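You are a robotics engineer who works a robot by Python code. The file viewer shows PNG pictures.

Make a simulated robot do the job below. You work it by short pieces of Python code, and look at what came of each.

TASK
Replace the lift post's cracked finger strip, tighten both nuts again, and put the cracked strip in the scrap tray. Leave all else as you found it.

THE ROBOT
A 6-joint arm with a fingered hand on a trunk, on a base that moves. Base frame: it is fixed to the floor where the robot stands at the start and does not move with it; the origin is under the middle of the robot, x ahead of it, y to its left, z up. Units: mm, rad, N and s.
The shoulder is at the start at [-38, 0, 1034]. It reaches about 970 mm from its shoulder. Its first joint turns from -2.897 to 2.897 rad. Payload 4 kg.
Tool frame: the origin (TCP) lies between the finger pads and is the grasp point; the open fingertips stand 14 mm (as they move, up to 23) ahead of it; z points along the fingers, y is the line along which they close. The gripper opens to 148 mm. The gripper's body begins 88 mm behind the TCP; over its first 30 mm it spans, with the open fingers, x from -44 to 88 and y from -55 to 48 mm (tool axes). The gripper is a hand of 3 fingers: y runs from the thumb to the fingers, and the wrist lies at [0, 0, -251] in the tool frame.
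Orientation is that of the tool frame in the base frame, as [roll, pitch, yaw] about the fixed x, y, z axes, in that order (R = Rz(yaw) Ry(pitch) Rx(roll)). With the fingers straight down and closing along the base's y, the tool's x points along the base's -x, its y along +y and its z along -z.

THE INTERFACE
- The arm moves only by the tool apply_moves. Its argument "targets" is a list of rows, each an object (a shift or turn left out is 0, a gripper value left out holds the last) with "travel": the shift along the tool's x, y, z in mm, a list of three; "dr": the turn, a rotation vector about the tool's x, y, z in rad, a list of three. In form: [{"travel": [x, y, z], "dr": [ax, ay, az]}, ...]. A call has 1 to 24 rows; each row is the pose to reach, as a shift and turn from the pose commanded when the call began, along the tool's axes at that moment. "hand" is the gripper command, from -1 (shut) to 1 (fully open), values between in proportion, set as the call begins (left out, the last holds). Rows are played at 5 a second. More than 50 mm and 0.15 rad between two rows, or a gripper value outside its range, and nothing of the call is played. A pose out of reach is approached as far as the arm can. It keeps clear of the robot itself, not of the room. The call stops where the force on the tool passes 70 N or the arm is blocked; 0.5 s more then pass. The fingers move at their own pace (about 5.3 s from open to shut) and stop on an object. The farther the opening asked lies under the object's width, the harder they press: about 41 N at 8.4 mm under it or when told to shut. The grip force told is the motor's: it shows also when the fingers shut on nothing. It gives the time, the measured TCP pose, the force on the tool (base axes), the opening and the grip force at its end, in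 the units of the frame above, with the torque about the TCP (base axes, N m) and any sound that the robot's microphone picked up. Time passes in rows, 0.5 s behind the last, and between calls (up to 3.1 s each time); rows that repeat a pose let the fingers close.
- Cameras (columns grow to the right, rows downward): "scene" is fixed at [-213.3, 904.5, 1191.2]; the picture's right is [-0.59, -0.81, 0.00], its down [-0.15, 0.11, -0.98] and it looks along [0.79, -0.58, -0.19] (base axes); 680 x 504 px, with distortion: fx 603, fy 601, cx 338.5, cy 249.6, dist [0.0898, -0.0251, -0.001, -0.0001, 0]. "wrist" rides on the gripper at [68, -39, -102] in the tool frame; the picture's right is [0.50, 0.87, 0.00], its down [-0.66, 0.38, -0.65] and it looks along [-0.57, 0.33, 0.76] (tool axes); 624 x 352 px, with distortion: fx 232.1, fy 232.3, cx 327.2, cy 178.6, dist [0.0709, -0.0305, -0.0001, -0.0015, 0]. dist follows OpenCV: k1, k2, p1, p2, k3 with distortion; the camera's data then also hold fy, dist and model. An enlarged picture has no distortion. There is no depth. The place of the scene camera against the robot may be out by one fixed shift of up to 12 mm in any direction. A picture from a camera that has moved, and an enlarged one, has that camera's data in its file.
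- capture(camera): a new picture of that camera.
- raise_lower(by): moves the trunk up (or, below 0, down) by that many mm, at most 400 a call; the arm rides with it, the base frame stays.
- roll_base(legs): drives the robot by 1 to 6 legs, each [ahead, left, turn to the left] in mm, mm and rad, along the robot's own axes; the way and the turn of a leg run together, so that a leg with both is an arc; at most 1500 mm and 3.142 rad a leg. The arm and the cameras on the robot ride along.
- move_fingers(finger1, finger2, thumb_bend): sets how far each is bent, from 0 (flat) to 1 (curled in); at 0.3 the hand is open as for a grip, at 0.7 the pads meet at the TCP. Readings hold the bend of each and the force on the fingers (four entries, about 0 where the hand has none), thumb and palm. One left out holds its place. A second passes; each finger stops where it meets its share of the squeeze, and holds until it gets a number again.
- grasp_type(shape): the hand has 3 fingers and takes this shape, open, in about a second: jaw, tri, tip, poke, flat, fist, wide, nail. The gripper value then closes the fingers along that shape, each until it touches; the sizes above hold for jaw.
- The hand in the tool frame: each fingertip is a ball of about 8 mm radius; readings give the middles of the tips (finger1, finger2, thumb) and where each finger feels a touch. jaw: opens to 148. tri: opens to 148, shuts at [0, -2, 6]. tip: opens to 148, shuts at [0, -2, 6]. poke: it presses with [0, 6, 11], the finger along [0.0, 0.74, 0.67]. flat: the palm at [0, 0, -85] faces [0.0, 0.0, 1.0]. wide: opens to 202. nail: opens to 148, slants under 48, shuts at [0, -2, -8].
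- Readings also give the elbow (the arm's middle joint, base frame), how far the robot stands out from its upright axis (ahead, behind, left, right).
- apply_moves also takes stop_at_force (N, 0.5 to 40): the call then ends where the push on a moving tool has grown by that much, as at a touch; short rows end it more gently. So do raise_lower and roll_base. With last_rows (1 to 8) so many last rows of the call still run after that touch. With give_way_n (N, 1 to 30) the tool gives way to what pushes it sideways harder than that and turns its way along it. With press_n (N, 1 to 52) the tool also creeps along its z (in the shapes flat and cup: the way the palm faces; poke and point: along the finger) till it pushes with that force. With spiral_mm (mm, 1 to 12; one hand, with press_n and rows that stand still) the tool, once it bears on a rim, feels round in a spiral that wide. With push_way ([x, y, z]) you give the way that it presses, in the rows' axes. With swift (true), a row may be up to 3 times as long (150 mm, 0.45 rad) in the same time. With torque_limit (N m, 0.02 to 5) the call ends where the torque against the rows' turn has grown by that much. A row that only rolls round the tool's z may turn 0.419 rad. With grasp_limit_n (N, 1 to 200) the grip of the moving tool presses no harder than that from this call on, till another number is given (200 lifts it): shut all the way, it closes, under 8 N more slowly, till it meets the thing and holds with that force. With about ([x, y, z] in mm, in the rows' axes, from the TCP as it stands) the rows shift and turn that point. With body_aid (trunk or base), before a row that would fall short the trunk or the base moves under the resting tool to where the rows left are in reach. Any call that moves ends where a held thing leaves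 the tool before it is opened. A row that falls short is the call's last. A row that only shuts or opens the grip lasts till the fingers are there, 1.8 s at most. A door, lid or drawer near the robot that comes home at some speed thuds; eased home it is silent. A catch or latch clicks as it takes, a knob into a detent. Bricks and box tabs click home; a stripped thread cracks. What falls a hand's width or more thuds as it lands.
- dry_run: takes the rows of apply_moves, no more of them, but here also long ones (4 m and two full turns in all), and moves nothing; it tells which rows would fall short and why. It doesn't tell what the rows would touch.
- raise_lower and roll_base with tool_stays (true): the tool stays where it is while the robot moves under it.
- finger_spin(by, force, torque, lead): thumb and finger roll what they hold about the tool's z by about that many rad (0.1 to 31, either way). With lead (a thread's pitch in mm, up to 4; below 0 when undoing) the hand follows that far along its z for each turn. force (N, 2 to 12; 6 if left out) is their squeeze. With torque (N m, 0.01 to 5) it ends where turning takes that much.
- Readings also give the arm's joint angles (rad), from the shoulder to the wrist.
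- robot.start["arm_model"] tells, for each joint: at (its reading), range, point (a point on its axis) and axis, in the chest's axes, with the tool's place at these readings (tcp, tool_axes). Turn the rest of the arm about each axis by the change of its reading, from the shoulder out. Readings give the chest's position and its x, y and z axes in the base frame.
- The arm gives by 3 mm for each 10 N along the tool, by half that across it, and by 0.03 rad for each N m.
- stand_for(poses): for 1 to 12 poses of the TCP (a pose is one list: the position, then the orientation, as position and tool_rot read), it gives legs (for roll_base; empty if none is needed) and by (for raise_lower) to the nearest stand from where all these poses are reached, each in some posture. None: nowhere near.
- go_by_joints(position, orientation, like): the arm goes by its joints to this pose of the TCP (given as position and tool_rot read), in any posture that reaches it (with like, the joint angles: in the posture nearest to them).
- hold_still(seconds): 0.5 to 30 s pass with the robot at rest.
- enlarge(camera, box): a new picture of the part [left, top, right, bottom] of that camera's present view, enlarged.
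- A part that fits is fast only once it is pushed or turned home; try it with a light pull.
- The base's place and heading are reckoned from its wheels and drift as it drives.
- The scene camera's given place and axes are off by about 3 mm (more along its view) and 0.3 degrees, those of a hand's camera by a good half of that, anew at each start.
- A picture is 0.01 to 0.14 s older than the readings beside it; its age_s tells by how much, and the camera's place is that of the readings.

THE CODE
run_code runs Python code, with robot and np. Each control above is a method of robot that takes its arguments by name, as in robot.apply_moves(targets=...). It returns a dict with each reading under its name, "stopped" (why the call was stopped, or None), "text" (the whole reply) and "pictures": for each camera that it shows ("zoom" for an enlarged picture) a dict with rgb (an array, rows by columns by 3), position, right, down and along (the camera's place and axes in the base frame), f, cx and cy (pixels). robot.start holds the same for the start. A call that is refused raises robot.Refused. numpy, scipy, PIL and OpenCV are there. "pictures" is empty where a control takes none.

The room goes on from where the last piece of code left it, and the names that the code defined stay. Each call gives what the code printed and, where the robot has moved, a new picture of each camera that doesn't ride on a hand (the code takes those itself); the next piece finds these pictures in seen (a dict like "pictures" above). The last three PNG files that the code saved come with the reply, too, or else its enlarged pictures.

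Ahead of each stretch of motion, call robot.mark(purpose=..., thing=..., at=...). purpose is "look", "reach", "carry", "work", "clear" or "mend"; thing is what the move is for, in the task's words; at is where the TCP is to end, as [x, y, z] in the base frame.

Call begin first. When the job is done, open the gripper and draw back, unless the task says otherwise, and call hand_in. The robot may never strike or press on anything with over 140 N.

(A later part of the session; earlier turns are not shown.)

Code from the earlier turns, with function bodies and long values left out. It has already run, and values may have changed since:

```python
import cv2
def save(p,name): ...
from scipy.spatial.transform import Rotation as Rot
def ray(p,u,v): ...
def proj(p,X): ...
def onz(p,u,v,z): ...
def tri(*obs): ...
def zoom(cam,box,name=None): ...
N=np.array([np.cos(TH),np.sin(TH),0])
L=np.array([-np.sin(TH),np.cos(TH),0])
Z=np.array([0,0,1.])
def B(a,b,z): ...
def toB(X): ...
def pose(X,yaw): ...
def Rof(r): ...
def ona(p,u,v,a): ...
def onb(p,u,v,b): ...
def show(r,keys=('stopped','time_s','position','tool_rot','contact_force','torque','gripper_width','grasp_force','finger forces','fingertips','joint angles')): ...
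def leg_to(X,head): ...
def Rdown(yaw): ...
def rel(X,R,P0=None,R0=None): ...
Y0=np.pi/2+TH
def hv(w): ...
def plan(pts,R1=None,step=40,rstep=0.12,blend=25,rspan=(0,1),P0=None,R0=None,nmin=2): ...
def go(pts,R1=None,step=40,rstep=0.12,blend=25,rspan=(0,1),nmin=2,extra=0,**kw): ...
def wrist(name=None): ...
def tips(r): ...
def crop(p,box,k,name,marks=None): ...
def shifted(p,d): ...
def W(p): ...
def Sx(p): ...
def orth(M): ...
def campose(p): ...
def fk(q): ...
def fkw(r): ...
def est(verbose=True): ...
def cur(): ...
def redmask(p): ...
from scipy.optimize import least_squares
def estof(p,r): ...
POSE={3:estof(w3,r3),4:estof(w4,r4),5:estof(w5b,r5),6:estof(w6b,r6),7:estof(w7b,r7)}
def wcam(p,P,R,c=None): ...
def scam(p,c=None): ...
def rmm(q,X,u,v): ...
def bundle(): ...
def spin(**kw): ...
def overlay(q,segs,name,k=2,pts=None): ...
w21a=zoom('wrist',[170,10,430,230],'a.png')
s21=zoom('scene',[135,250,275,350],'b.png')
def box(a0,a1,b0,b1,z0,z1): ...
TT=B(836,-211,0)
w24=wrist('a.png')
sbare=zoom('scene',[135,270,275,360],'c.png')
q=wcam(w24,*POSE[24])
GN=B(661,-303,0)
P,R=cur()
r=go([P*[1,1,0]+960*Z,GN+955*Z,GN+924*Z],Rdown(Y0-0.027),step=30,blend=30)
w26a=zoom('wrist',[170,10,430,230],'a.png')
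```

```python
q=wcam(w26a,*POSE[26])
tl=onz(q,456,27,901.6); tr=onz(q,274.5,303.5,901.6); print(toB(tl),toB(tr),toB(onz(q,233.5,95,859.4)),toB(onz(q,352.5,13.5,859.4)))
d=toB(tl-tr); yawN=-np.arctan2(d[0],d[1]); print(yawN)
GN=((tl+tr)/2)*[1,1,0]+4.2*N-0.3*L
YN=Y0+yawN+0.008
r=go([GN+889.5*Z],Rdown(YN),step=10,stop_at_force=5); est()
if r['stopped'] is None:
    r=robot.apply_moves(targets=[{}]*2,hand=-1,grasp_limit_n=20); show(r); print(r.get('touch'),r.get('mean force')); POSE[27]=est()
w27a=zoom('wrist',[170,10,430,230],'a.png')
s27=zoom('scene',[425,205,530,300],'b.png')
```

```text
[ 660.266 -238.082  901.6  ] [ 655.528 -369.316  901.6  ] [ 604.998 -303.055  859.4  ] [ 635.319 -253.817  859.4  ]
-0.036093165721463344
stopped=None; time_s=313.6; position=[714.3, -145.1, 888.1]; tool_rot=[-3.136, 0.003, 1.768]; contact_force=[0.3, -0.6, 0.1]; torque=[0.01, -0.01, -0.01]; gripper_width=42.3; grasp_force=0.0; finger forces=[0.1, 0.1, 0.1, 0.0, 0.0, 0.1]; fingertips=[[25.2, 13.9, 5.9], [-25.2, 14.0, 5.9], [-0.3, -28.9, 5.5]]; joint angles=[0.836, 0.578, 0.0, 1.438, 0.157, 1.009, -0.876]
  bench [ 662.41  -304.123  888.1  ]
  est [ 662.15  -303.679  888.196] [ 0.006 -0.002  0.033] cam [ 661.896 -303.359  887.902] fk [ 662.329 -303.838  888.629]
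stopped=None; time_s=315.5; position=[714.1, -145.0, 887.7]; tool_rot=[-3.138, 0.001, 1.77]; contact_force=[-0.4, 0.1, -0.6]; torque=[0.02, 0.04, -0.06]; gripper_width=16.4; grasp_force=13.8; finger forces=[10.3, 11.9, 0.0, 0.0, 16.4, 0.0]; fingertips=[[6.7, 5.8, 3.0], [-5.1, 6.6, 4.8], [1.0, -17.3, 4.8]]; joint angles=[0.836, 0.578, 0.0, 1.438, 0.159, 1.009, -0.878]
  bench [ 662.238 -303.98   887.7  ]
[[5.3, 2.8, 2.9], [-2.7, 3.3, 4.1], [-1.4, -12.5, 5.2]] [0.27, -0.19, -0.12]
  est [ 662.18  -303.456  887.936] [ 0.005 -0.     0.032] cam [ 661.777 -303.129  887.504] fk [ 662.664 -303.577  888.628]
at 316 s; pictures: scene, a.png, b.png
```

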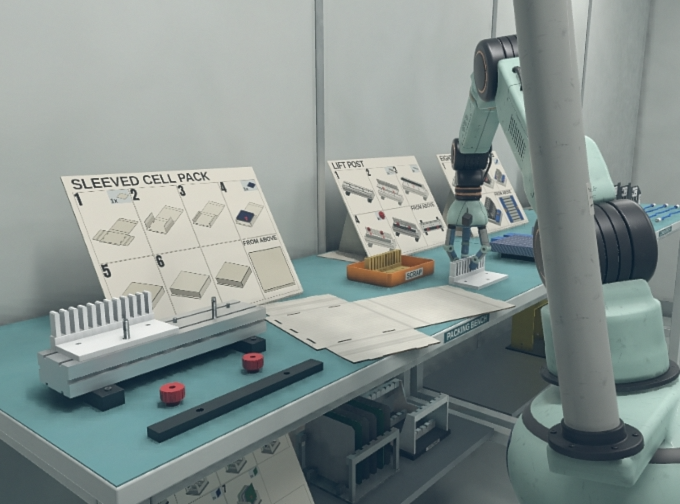

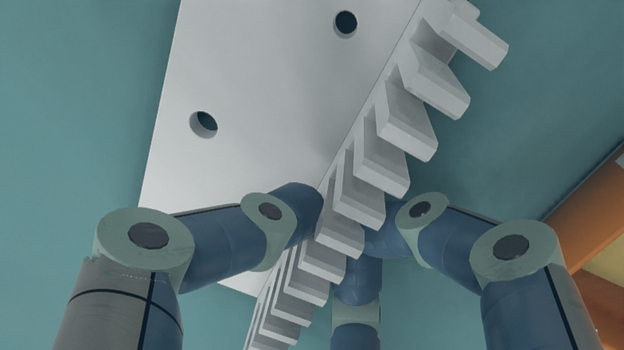

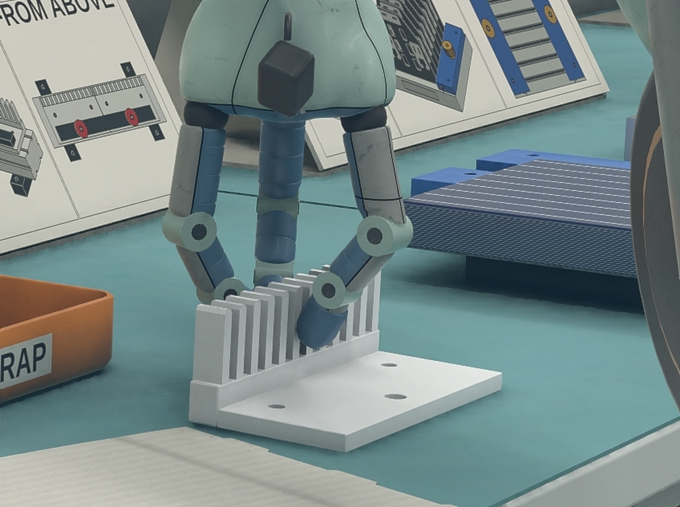

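```python
robot.mark(purpose='carry',thing='new finger strip',at=B(772.2,384.3,948).tolist())
P,R=cur()
G=B(772.2,382.5,0)
rows=plan([P*[1,1,0]+975*Z,B(745,180,1008),G+1008*Z,G+993*Z],Rdown(Y0-0.009),step=42,blend=55)
print(len(rows),max(np.linalg.norm(np.diff([[0,0,0]]+[x['travel'] for x in rows],axis=0),axis=1)))
r=robot.apply_moves(targets=rows); show(r); POSE[28]=est()
w28a=zoom('wrist',[170,10,430,230],'a.png')
w28b=zoom('wrist',[205,5,345,115],'c.png')
s28=zoom('scene',[135,232,275,336],'b.png')
```

```text
23 41.136223190201136
stopped=None; time_s=320.5; position=[663.0, 548.8, 994.1]; tool_rot=[3.14, 0.005, 1.795]; contact_force=[-0.5, 1.0, -1.9]; torque=[0.02, -0.04, -0.02]; gripper_width=15.4; grasp_force=20.6; finger forces=[14.1, 16.1, 0.0, 0.0, 29.6, 0.0]; fingertips=[[8.6, 4.0, 3.0], [-4.7, 4.7, 3.4], [-0.4, -18.2, 6.4]]; joint angles=[-0.522, 0.428, 0.0, 1.318, -0.103, 1.237, 0.559]
  bench [770.655 383.199 994.1  ]
  est [770.197 382.451 994.381] [-0.002 -0.005  0.007] cam [770.319 382.336 994.584] fk [769.779 382.172 994.28 ]
at 321 s; pictures: scene, a.png, c.png, b.png
```

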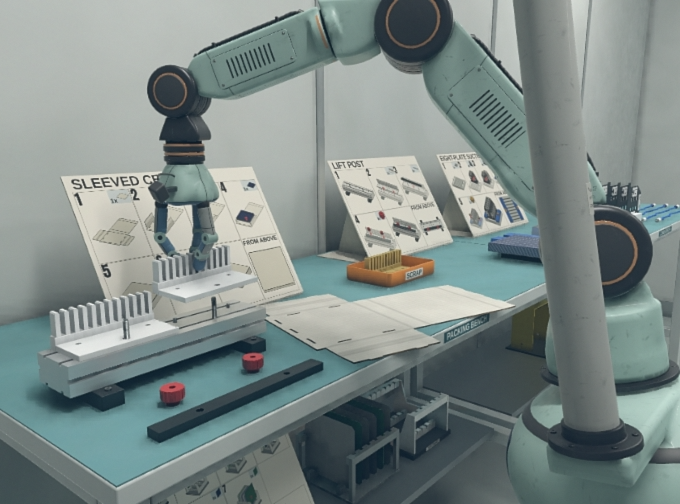

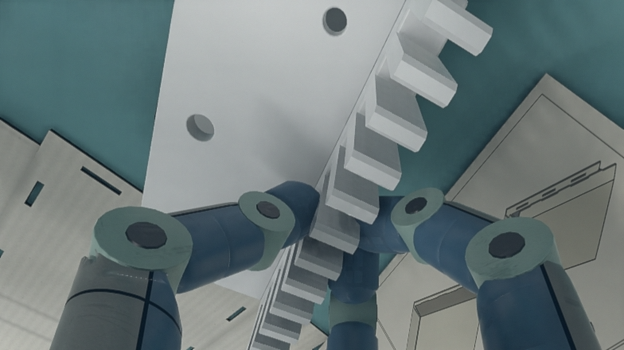

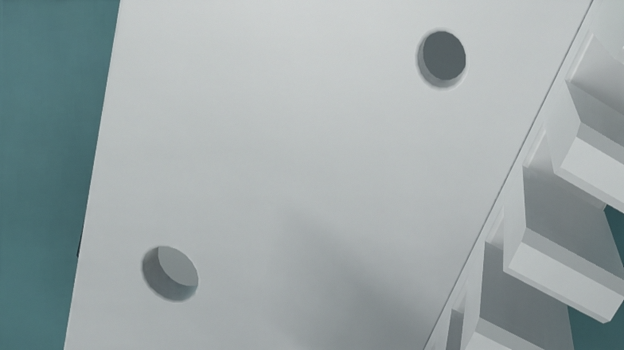

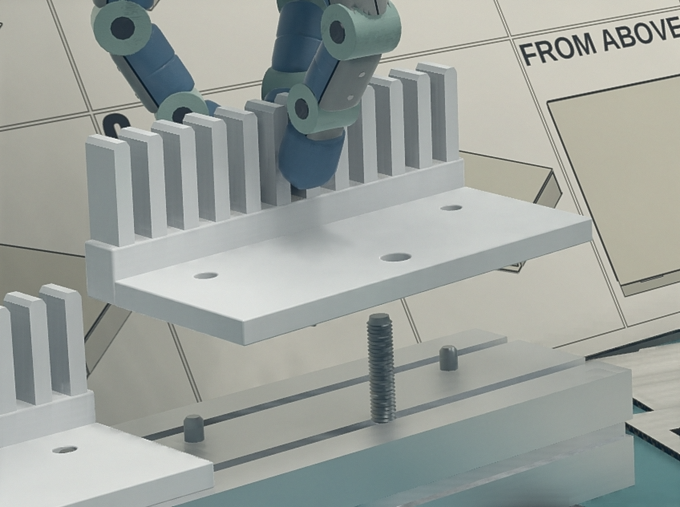

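```python
MOD=dict(H=(0,0,0),pL=(28.8,50,0),pR=(28.8,-50,0),FL=(-15.2,71.6,0),FR=(-15.2,-71.6,0),FLb=(-15.2,71.6,-8),FRb=(-15.2,-71.6,-8))
for i in range(12): MOD['t%d'%i]=(52.7,66-12*i,42.4)
RB=np.stack([N,L,Z],1)
def fit(obs,x0,MOD=MOD,verbose=True):
    def f(x):
        R=RB@Rot.from_rotvec(x[3:]).as_matrix(); P=B(*x[:3])
        return np.concatenate([rmm(q,P+R@np.array(MOD[n]),u,v)*(.5 if n[0]=='t' else 1) for q,n,u,v in obs])
    s=least_squares(f,np.r_[x0,0,0,0],x_scale='jac')
    if verbose: print('fit',s.x[:3],np.round(s.x[3:],4),'res',np.round(s.fun,1))
    return s.x
qs=scam(s21); qw=wcam(w21a,*POSE[21])
xref=fit([(qs,'pL',191.5,338.5),(qs,'pR',449.5,268),(qs,'H',382.5,319.5),(qs,'FL',218,385),(qs,'FR',588,277),(qs,'FLb',219,409),(qs,'FRb',588,301),(qw,'pL',352.5,16.5),(qw,'H',233.5,98),(qw,'t0',455,32),(qw,'t11',273.5,304.5)],[716,384,919])
qs=scam(s28); qw=wcam(w28a,*POSE[28]); qb=wcam(w28b,*POSE[28])
x28=fit([(qs,'pL',205.5,275.5),(qs,'pR',451.5,208),(qs,'H',396.5,257.5),(qs,'FL',243,321),(qs,'FR',592,218),(qs,'FLb',244,346),(qs,'FRb',592,240),(qb,'pL',441,59),(qb,'H',170,273.5),(qw,'t0',460,26),(qw,'t1',425,82),(qw,'t2',395,130)],[714,382,965])
qsb=scam(sbare); print('pins',toB(onz(qsb,191.5,266.5,918.4)),toB(onz(qsb,449.5,195.5,918.4)),'stud',toB(onz(qsb,379,164,945.6)))
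def ovl(q,x,name,k=2,MOD=MOD):
    R=RB@Rot.from_rotvec(x[3:]).as_matrix(); P=B(*x[:3]); overlay(q,[],name,k,pts=[P+R@np.array(m) for m in MOD.values()])
ovl(qs,x28,'a.png'); ovl(qw,x28,'b.png')
```

```text
fit [716.154 384.002 919.42 ] [ 0.002  0.006 -0.004] res [-0.1  0.  -0.2  0.1 -0.1 -0.3 -0.3 -0.2 -0.1  0.1 -0.1  0.4  0.2 -0.
 -0.4  0.1 -0.  -0.2 -0.4  0.2  0.3  0.4]
fit [711.536 380.006 964.431] [-0.017 -0.041  0.055] res [ 0.1 -0.  -0.3 -0.1 -0.5 -0.2  0.  -0.   0.2 -0.1  0.1  0.3  0.3  0.3
 -0.3 -0.2 -0.1  0.  -0.1  0.1  0.1  0.2  0.4  0.3]
pins [746.451 432.935 918.4  ] [745.96  332.633 918.4  ] stud [715.842 384.032 945.6  ]
at 321 s; pictures: a.png, b.png
```

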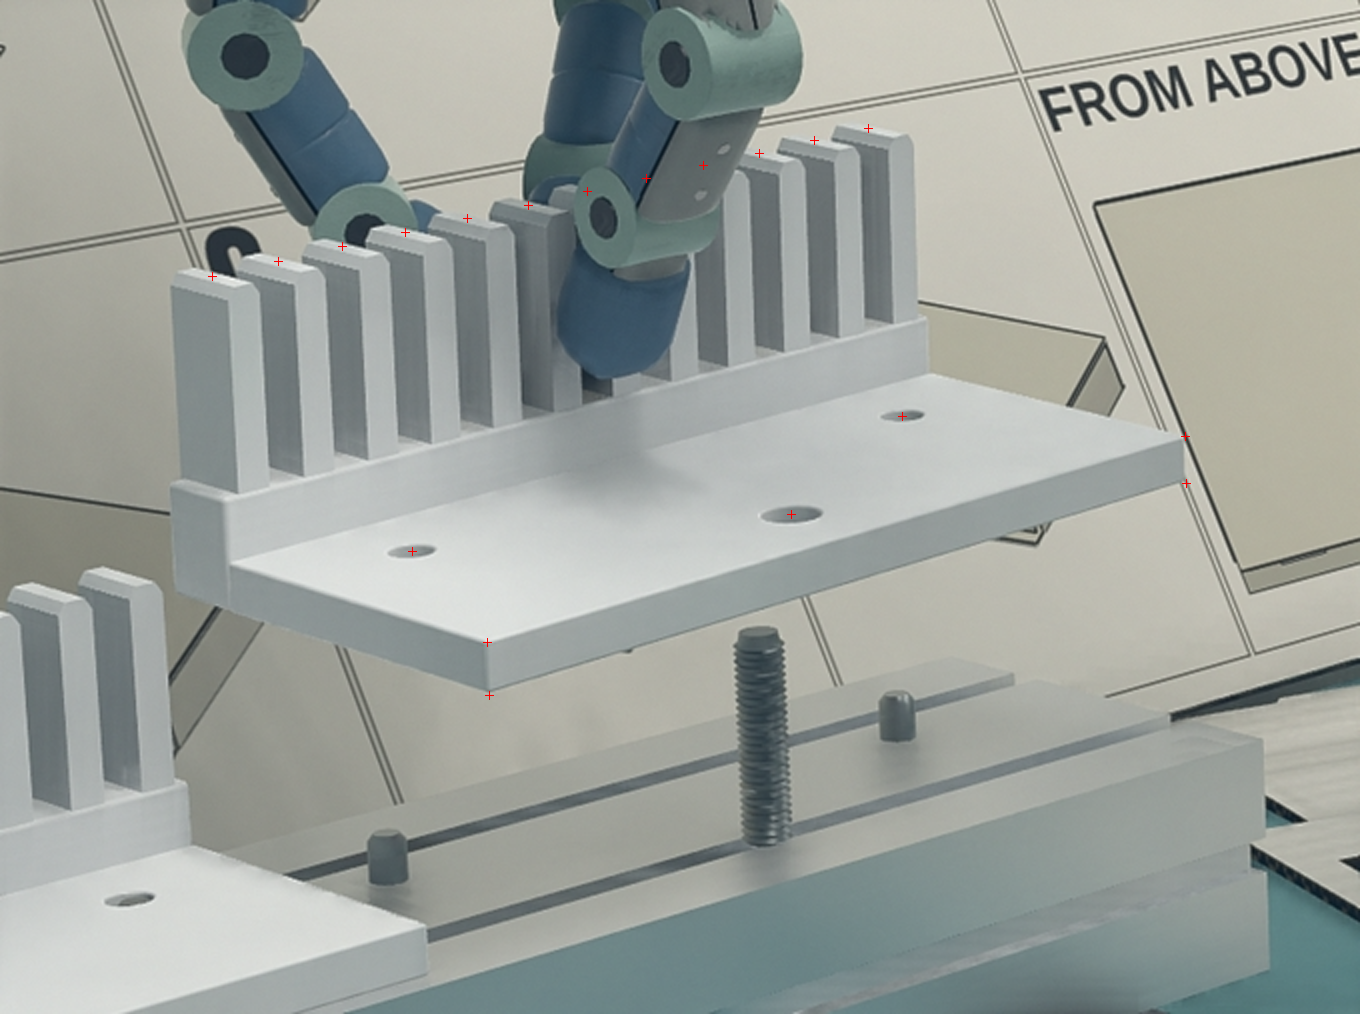

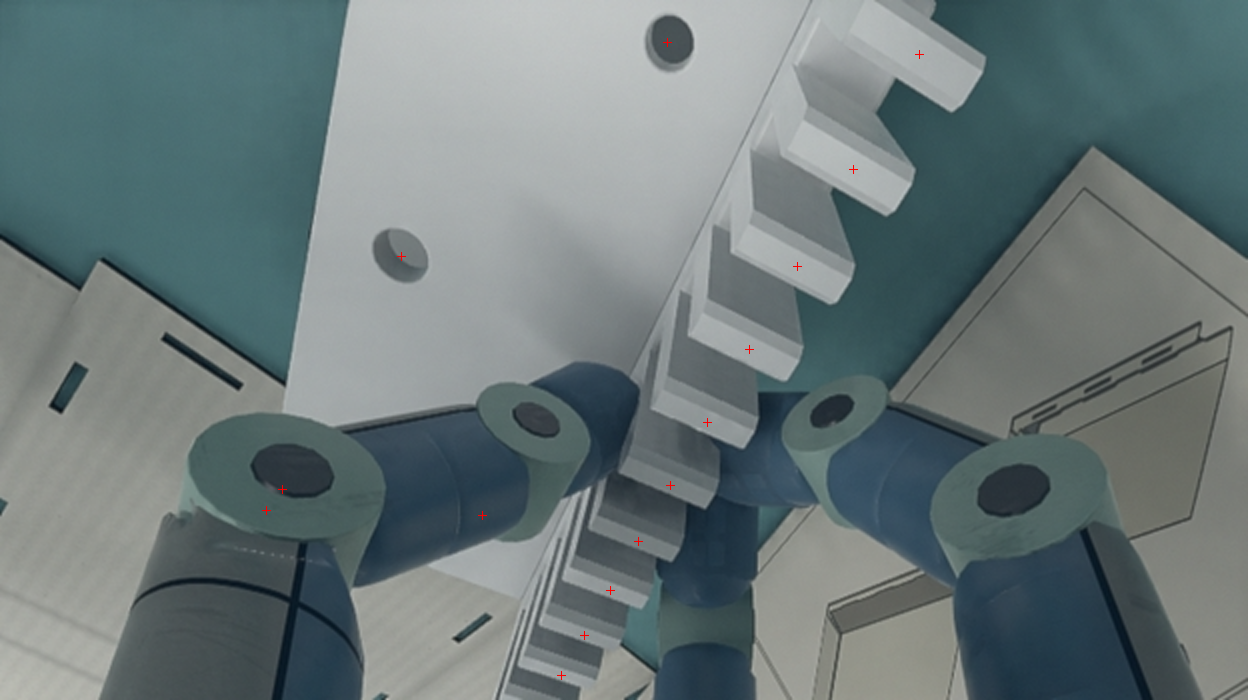

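```python
def Tof(x): return B(*x[:3]),RB@Rot.from_rotvec(x[3:]).as_matrix()
def hand_for(xcur,xtar):
    P,R=cur(); Pc,Rc=Tof(xcur); Pt,Rt=Tof(xtar); D=Rt@Rc.T
    return Pt+D@(P-Pc),D@R
XT=np.array([716.05,383.9,956.8,0.002,0.004,-0.005])
Pt,Rt=hand_for(x28,XT); print(toB(Pt))
r=go([Pt],Rt,step=3,rstep=.02,stop_at_force=4); POSE[29]=est()
w29a=zoom('wrist',[170,10,430,230])
w29b=zoom('wrist',[205,5,345,115])
s29=zoom('scene',[135,232,275,336])
def track(p0,uv0,p1,uv1,h=12,s=9):
    g0=cv2.cvtColor(p0['rgb'],cv2.COLOR_RGB2GRAY).astype(np.float32); g1=cv2.cvtColor(p1['rgb'],cv2.COLOR_RGB2GRAY).astype(np.float32)
    t=cv2.getRectSubPix(g0,(2*h+1,2*h+1),(float(uv0[0]),float(uv0[1]))); w=cv2.getRectSubPix(g1,(2*(h+s)+1,2*(h+s)+1),(float(uv1[0]),float(uv1[1])))
    m=cv2.matchTemplate(w,t,cv2.TM_CCOEFF_NORMED); M=cv2.resize(m,None,fx=8,fy=8,interpolation=cv2.INTER_CUBIC)
    _,mx,_,loc=cv2.minMaxLoc(M); return np.array(uv1)+(np.array(loc)+.5)/8-.5-s,mx
REF=[(s28,0,'pL',205.5,275.5,16),(s28,0,'pR',451.5,208,15),(s28,0,'H',396.5,257.5,19),(s28,0,'FL',243,321,11),(w28b,2,'pL',441,59,36),(w28b,2,'H',170,273.5,36),(w28a,1,'t0',460,26,24),(w28a,1,'t1',425,82,30),(w28a,1,'t2',395,130,30)]
def refit(pics,xpred):
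    P,R=cur(); qs=[scam(pics[0]),wcam(pics[1],P,R),wcam(pics[2],P,R)]; Pp,Rp=Tof(xpred); obs=[]
    for p0,k,n,u,v,h in REF:
        uv,mx=track(p0,(u,v),pics[k],proj(qs[k],Pp+Rp@np.array(MOD[n]))[0],h,s=[10,14,24][k])
        print(n,uv,round(mx,2),end='; ')
        if mx>.75: obs.append((qs[k],n,*uv))
    print()
    return obs,qs
obs,qq=refit([s29,w29a,w29b],XT)
x29=fit(obs,XT[:3]); ovl(qq[0],x29,'a.png'); ovl(qq[1],x29,'b.png')
```

```text
[776.03  382.271 984.072]
stopped=None; time_s=322.0; position=[666.9, 550.5, 984.3]; tool_rot=[-3.098, -0.017, 1.737]; contact_force=[-0.6, 1.0, -1.9]; torque=[-0.02, -0.03, 0.01]; gripper_width=15.4; grasp_force=20.0; finger forces=[14.2, 16.1, 0.0, 0.0, 29.6, 0.1]; fingertips=[[8.6, 4.0, 3.0], [-4.7, 4.7, 3.4], [-0.4, -18.2, 6.4]]; joint angles=[-0.497, 0.469, 0.0, 1.274, -0.056, 1.264, 0.576]
  bench [774.84  383.965 984.3  ]
  est [775.531 382.216 984.027] [0.042 0.017 0.064] cam [775.818 381.335 983.712] fk [775.556 382.35  984.277]
pL [183.598 297.471] 0.96; pR [442.043 237.405] 0.96; H [375.548 280.58 ] 0.88; FL [210.284 337.423] 1.0; pL [440.854  59.003] 1.0; H [169.823 273.403] 0.94; t0 [459.994  25.957] 1.0; t1 [424.791  81.646] 1.0; t2 [394.943 129.859] 1.0; 
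fit [715.922 384.357 956.787] [ 0.007 -0.011 -0.004] res [ 0.5 -0.4  0.2 -0.2  0.2  0.2  0.2  0.1  0.2 -0.5  0.4 -0.2  0.1 -0.1
  0.3  0.2  0.4  0.3]
at 322 s; pictures: scene, a.png, b.png
```

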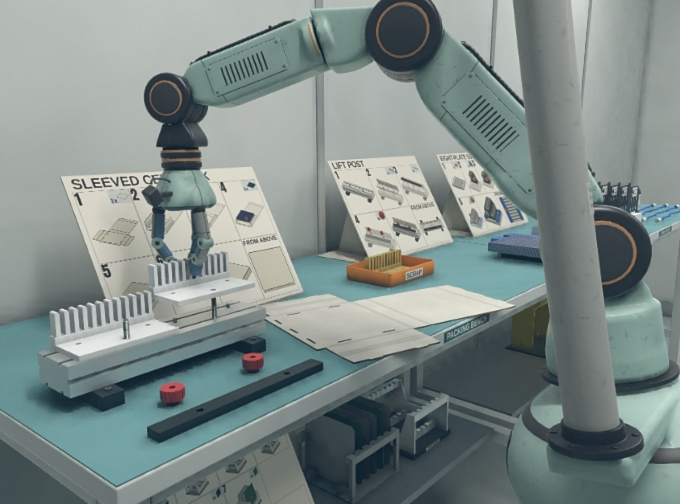

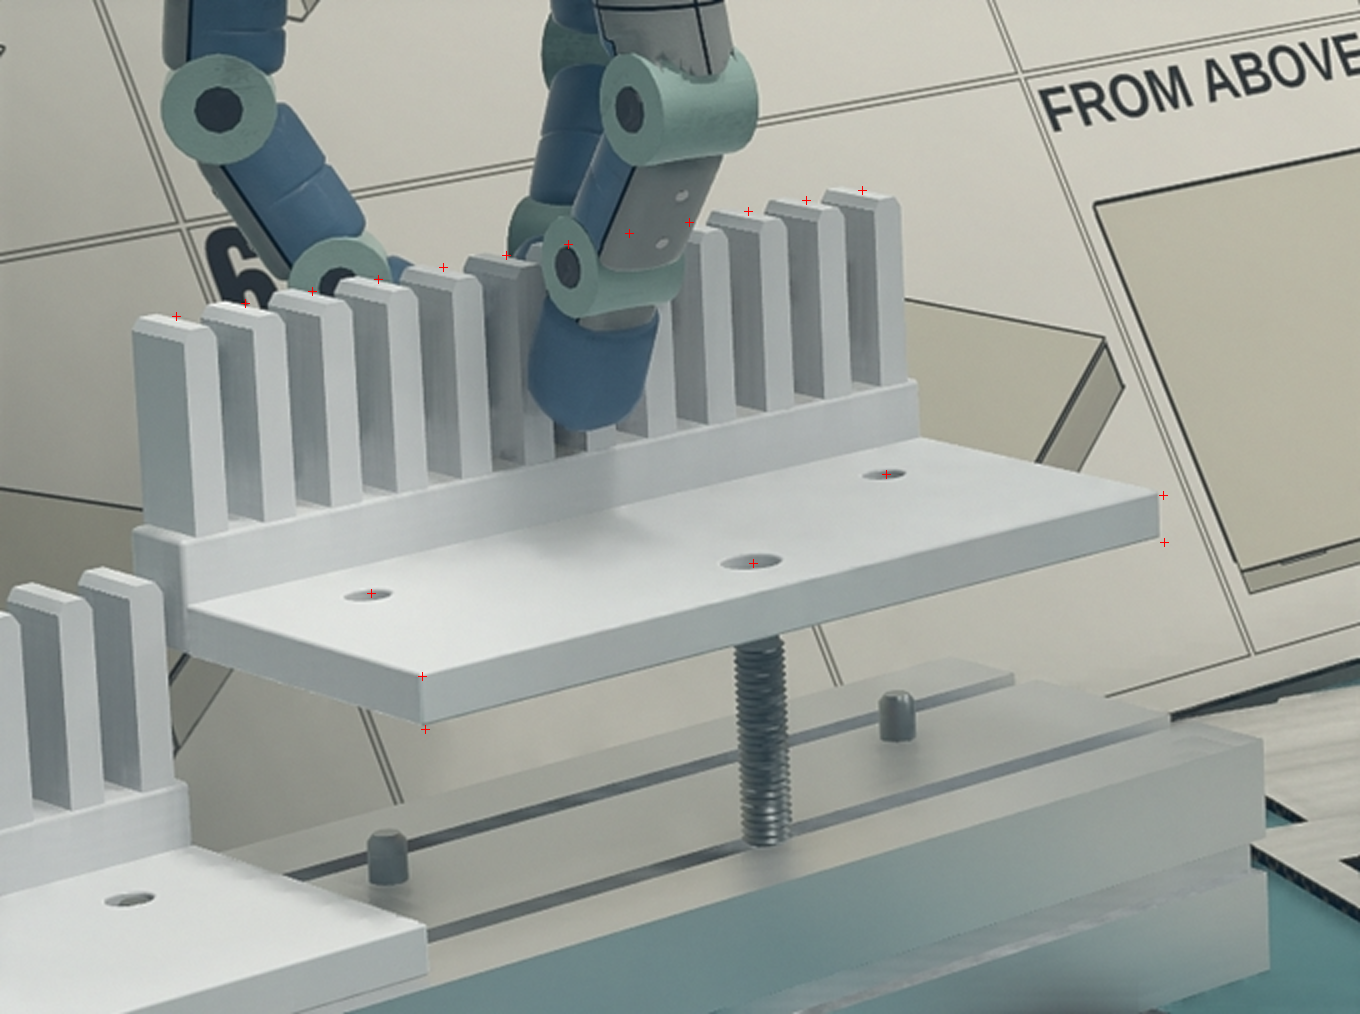

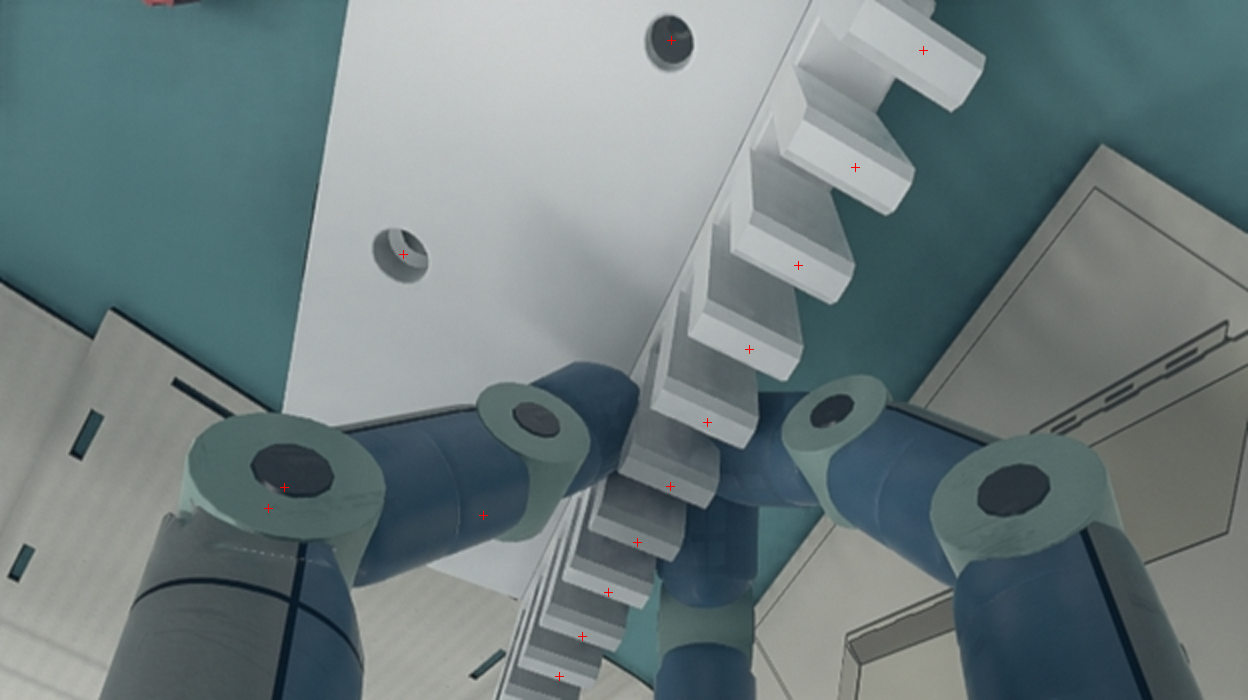

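```python
P,R=cur()
r=go([P+B(-0.2,-0.6,-3),P+B(-0.2,-0.6,-27)],step=4,blend=2,stop_at_force=4); POSE[30]=est()
w30a=zoom('wrist',[170,10,430,230])
w30b=zoom('wrist',[205,5,345,115],'c.png')
s30=zoom('scene',[135,232,275,336])
xp=x29.copy(); xp[:3]+=toB(POSE[30][0]-P)
obs,qq=refit([s30,w30a,w30b],xp)
x30=fit(obs,xp[:3]); ovl(qq[0],x30,'a.png')
```

```text
stopped=None; time_s=324.2; position=[668.8, 549.4, 955.9]; tool_rot=[-3.098, -0.017, 1.737]; contact_force=[0.4, -0.1, -1.6]; torque=[0.05, -0.04, -0.03]; gripper_width=15.4; grasp_force=20.1; finger forces=[14.4, 16.1, 0.1, 0.0, 29.5, 0.1]; fingertips=[[8.6, 4.0, 3.0], [-4.7, 4.7, 3.4], [-0.4, -18.2, 6.4]]; joint angles=[-0.492, 0.489, 0.0, 1.321, -0.056, 1.196, 0.574]
  bench [776.439 382.461 955.9  ]
  est [775.592 381.98  956.135] [0.042 0.017 0.064] cam [775.338 381.693 955.926] fk [775.434 382.075 956.537]
pL [191.262 384.524] 0.99; pR [447.147 318.332] 0.98; H [380.522 366.446] 0.54; FL [218.186 428.833] 0.99; pL [440.75   59.057] 0.84; H [170.589 273.801] 0.72; t0 [459.668  25.559] 1.0; t1 [424.863  81.717] 1.0; t2 [394.947 129.8  ] 1.0; 
fit [715.945 383.82  928.777] [ 0.008 -0.012 -0.002] res [ 0.2 -0.2 -0.  -0.   0.   0.2  0.  -0.3 -0.  -0.   0.1  0.2  0.3  0.3]
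at 324 s; pictures: scene, c.png, a.png
```

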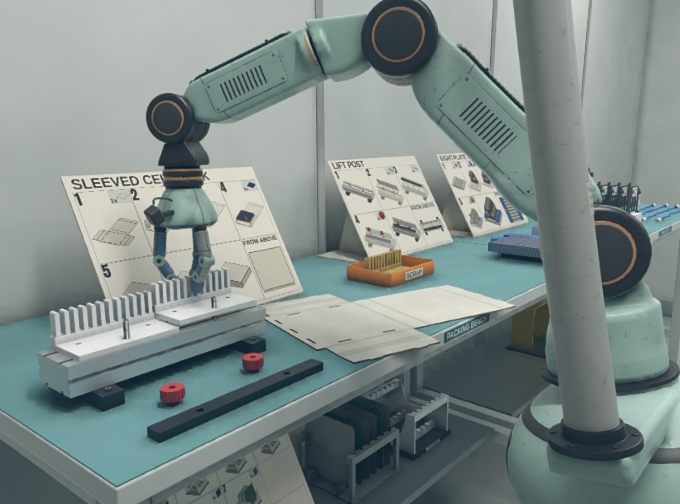

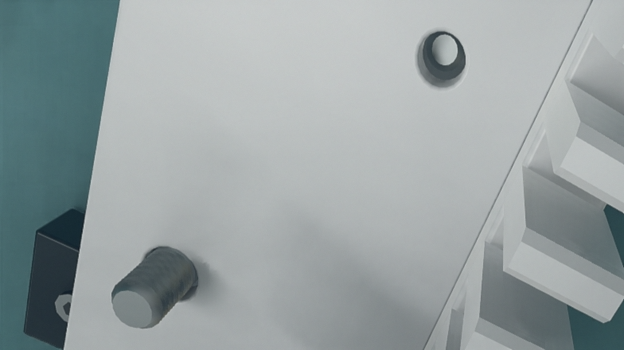

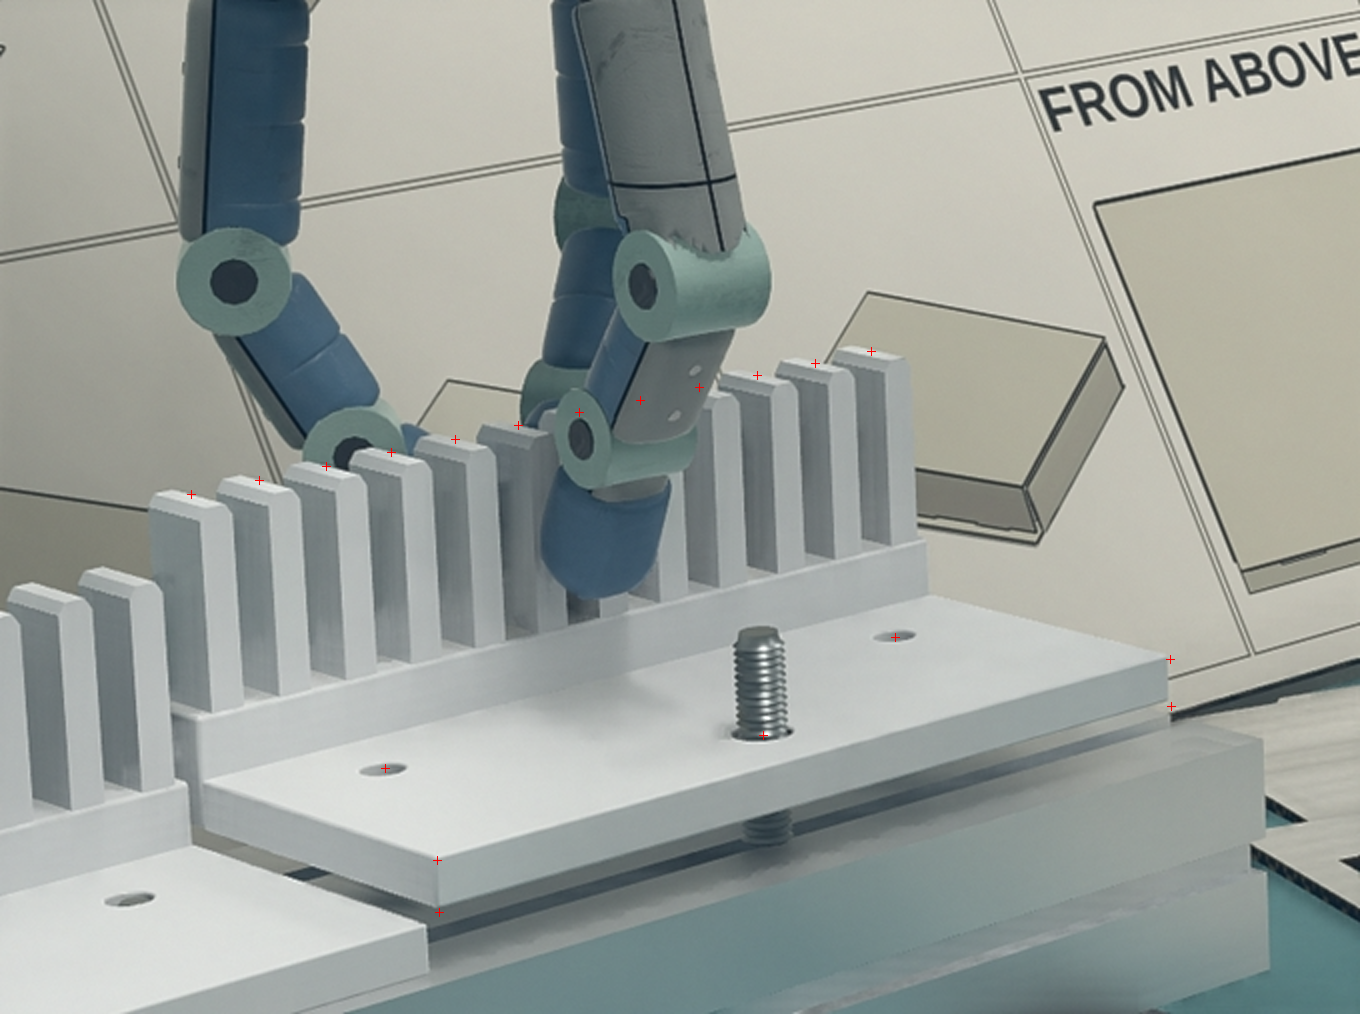

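```python
P,R=cur()
robot.mark(purpose='work',thing='new finger strip',at=(P-10*Z).tolist())
r=go([P-14*Z],step=2,stop_at_force=8); POSE[31]=est()
w31a=zoom('wrist',[170,10,430,230])
w31b=zoom('wrist',[205,5,345,115],'c.png')
s31=zoom('scene',[135,250,275,350],'a.png')
```

```text
stopped=stopped in row 9: the force on the tool changed by as much as was asked; the commanded pose now lies on the row's line, as far along as the tool got; time_s=326.6; position=[668.9, 548.6, 947.0]; tool_rot=[-3.098, -0.017, 1.737]; contact_force=[-2.0, 1.0, -0.2]; torque=[-0.01, -0.01, -0.07]; gripper_width=16.0; grasp_force=20.2; finger forces=[14.1, 15.9, 0.0, 0.1, 31.1, 0.1]; fingertips=[[8.6, 4.0, 3.0], [-4.7, 4.7, 3.4], [-0.1, -19.3, 4.6]]; joint angles=[-0.489, 0.497, 0.0, 1.333, -0.056, 1.175, 0.572]
  bench [776.354 381.659 947.   ]
  est [775.564 381.316 947.403] [0.042 0.017 0.064] cam [774.764 381.07  947.34 ] fk [776.139 381.438 947.715]
at 327 s; pictures: scene, c.png, a.png
```

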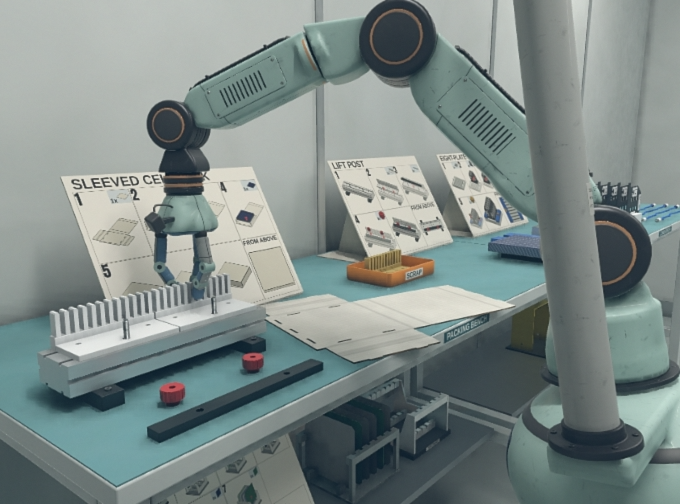

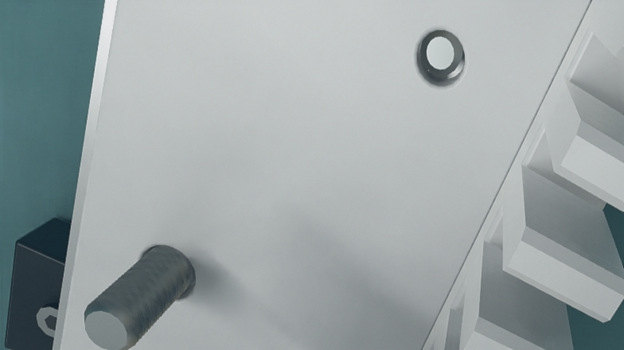

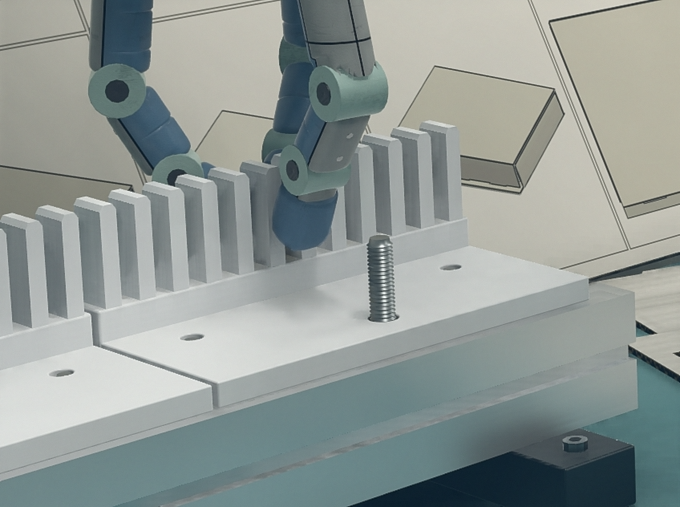

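```python
P,R=cur()
robot.mark(purpose='clear',thing='new finger strip',at=(P+45*Z).tolist())
show(robot.apply_moves(targets=[{}],hand=hv(52)))
GB2=B(570.3,456.5,0)
robot.mark(purpose='reach',thing='clamp bar',at=(GB2+865*Z).tolist())
P,R=cur()
r=go([P*[1,1,0]+1002*Z,GB2+985*Z,GB2+892*Z],Rdown(Y0-0.008),step=32,blend=55); POSE[32]=est()
w32=wrist('c.png')
s32=zoom('scene',[130,320,340,450],'b.png')
s32b=zoom('scene',[135,250,275,350],'a.png')
```

```text
stopped=None; time_s=327.8; position=[668.7, 547.8, 947.6]; tool_rot=[-3.098, -0.017, 1.735]; contact_force=[0.2, -0.3, 0.6]; torque=[0.0, 0.0, 0.0]; gripper_width=52.4; grasp_force=0.1; finger forces=[0.0, 0.0, 0.0, 0.0, 0.1, 0.0]; fingertips=[[28.7, 15.6, 4.1], [-28.5, 16.6, 4.7], [0.3, -34.2, 6.6]]; joint angles=[-0.487, 0.497, 0.0, 1.333, -0.056, 1.176, 0.571]
  bench [775.977 380.926 947.6  ]
stopped=None; time_s=330.7; position=[451.4, 576.3, 892.9]; tool_rot=[-3.139, -0.003, 1.787]; contact_force=[0.3, 0.1, 0.0]; torque=[0.01, 0.01, 0.0]; gripper_width=51.9; grasp_force=0.1; finger forces=[0.0, 0.0, 0.0, 0.1, 0.1, 0.0]; fingertips=[[29.3, 17.4, 5.2], [-28.5, 16.6, 4.7], [0.3, -34.2, 6.6]]; joint angles=[-0.867, 0.307, 0.0, 1.918, -0.19, 0.805, 1.011]
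  bench [570.896 458.215 892.9  ]
  est [570.123 456.864 892.838] [0.003 0.002 0.015] cam [570.093 456.698 893.179] fk [569.72  456.306 892.366]
at 331 s; pictures: scene, c.png, b.png, a.png
```

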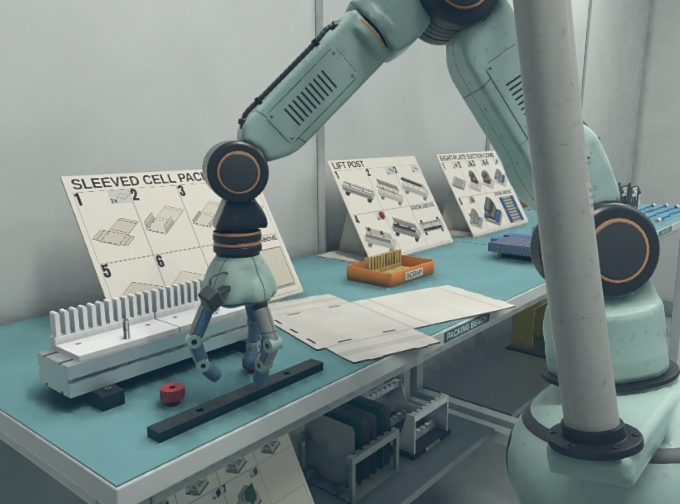

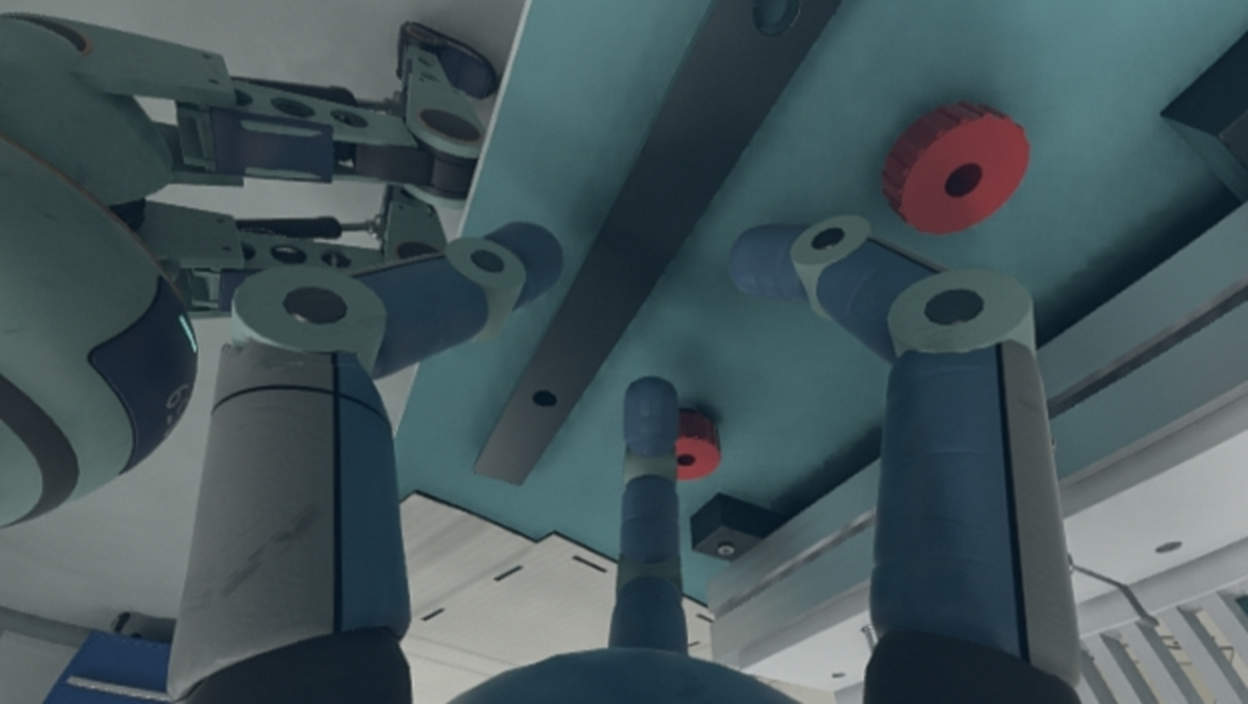

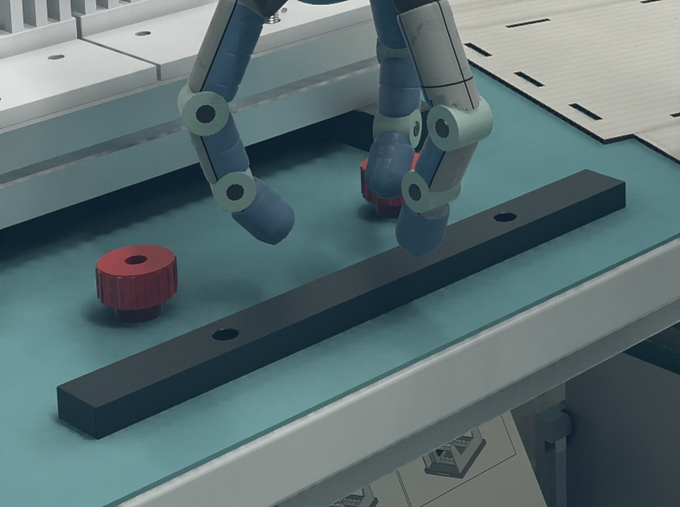

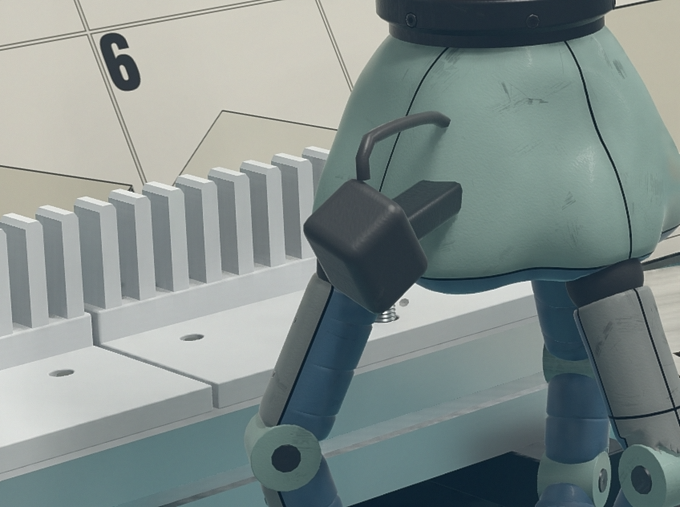

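```python
q=wcam(w32,*POSE[32]); print(toB(onz(q,776/2-.25,13/2-.25,863.3)),toB(onz(q,545/2-.25,398/2-.25,863.3)))
r=go([GB2+864.8*Z],Rdown(Y0-0.008),step=8,stop_at_force=4); est()
r=robot.apply_moves(targets=[{}]*2,hand=-1,grasp_limit_n=18); show(r); print(r.get('touch'),r.get('mean force')); POSE[33]=est()
w33=wrist('c.png')
s33=zoom('scene',[130,320,340,450],'b.png')
```

```text
[563.853 528.153 863.3  ] [561.4   384.634 863.3  ]
stopped=None; time_s=332.2; position=[450.5, 575.6, 865.3]; tool_rot=[3.141, 0.002, 1.796]; contact_force=[-0.7, -0.6, 3.1]; torque=[-0.04, 0.11, 0.02]; gripper_width=52.2; grasp_force=0.1; finger forces=[0.0, 0.1, 0.0, 0.0, 3.0, 0.0]; fingertips=[[29.3, 17.4, 5.2], [-28.5, 16.6, 4.7], [0.3, -34.2, 6.6]]; joint angles=[-0.864, 0.356, 0.0, 1.937, -0.215, 0.742, 1.023]
  bench [569.861 457.739 865.3  ]
  est [569.647 456.948 865.358] [-0.001 -0.004  0.005] cam [569.886 457.023 865.917] fk [569.218 456.4   864.674]
stopped=None; time_s=334.8; position=[450.2, 576.0, 865.1]; tool_rot=[-3.141, 0.0, 1.796]; contact_force=[-1.1, 0.9, 2.3]; torque=[0.0, 0.08, 0.01]; gripper_width=28.0; grasp_force=18.2; finger forces=[13.7, 11.5, 0.0, 0.1, 20.4, 0.1]; fingertips=[[3.6, 9.6, 2.1], [-7.5, 9.3, 1.4], [-0.5, -26.0, 5.7]]; joint angles=[-0.864, 0.356, 0.0, 1.937, -0.211, 0.74, 1.021]
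  bench [569.66  458.196 865.1  ]
[[2.9, 5.5, 3.4], [-6.2, 5.8, 3.4], [-0.7, -21.7, 6.6]] [0.38, 1.3, 4.12]
  est [569.404 457.537 864.879] [ 0.    -0.002  0.006] cam [569.677 457.521 864.943] fk [568.906 457.182 864.671]
at 335 s; pictures: scene, c.png, b.png
```

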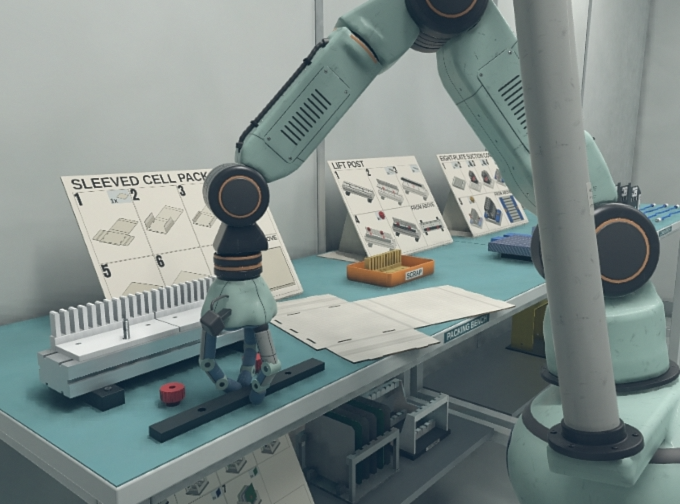

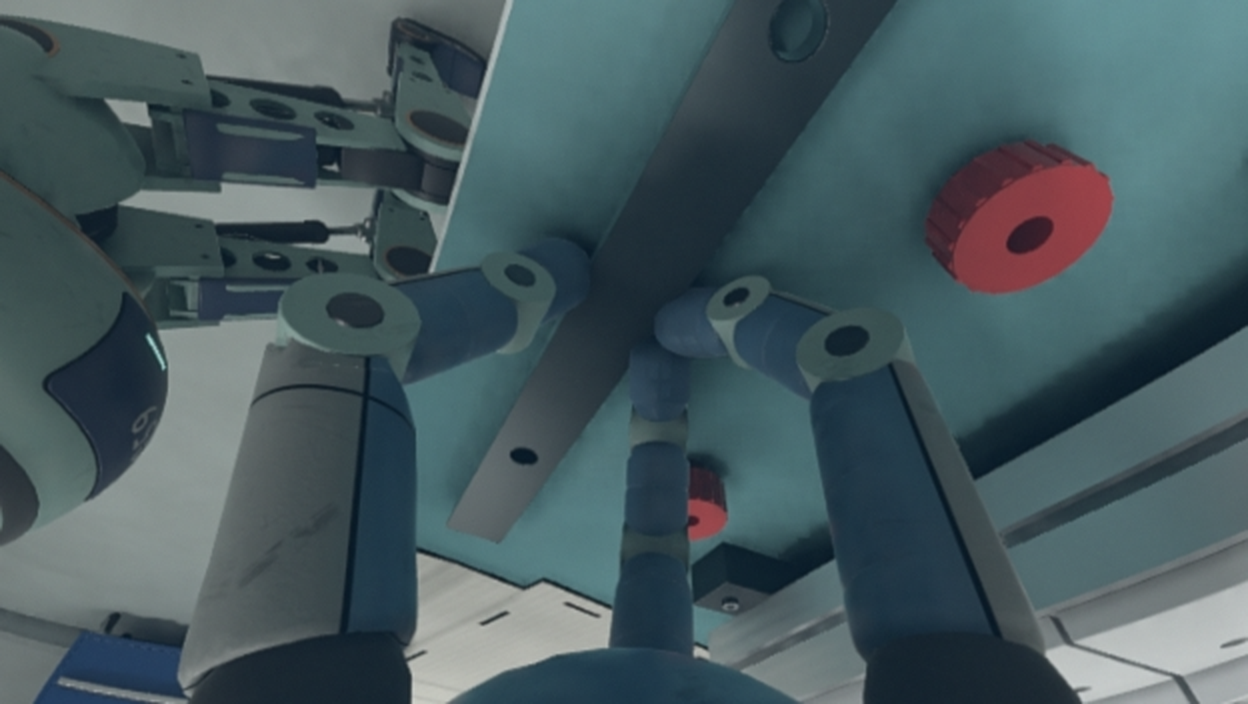

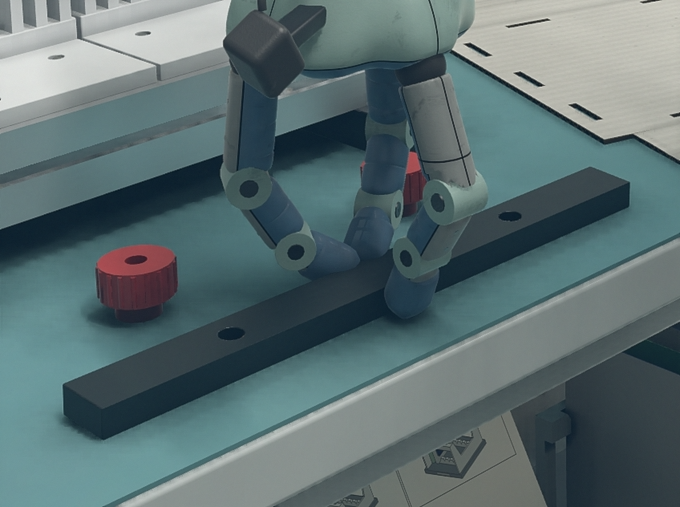

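```python
G=B(724.3,458,0)
robot.mark(purpose='carry',thing='clamp bar',at=(G+933.5*Z).tolist())
P,R=cur()
r=go([P*[1,1,0]+978*Z,G+978*Z,G+969*Z],Rdown(Y0-0.003),step=18,blend=50); POSE[34]=est()
print(r.get('touch'))
w34=wrist()
w34a=zoom('wrist',[360,0,460,60],'a.png')
w34b=zoom('wrist',[200,200,320,285],'c.png')
s34=zoom('scene',[60,250,270,370],'b.png')
```

```text
stopped=None; time_s=338.8; position=[603.1, 612.6, 967.9]; tool_rot=[3.141, 0.002, 1.796]; contact_force=[-0.2, 0.4, -2.6]; torque=[0.04, -0.03, 0.02]; gripper_width=27.6; grasp_force=18.1; finger forces=[15.0, 0.1, 0.0, 0.1, 17.9, 0.0]; fingertips=[[3.6, 9.6, 2.1], [-7.5, 9.3, 1.4], [-0.5, -26.0, 5.7]]; joint angles=[-0.677, 0.471, 0.0, 1.347, -0.129, 1.182, 0.726]
  bench [726.877 458.975 967.9  ]
  est [726.623 458.727 968.144] [-0.002 -0.003  0.005] cam [727.104 459.062 967.961] fk [725.858 458.156 968.518]
[[2.3, 5.1, 4.0], None, [0.0, -20.9, 5.5]]
at 339 s; pictures: scene, a.png, c.png, b.png
```

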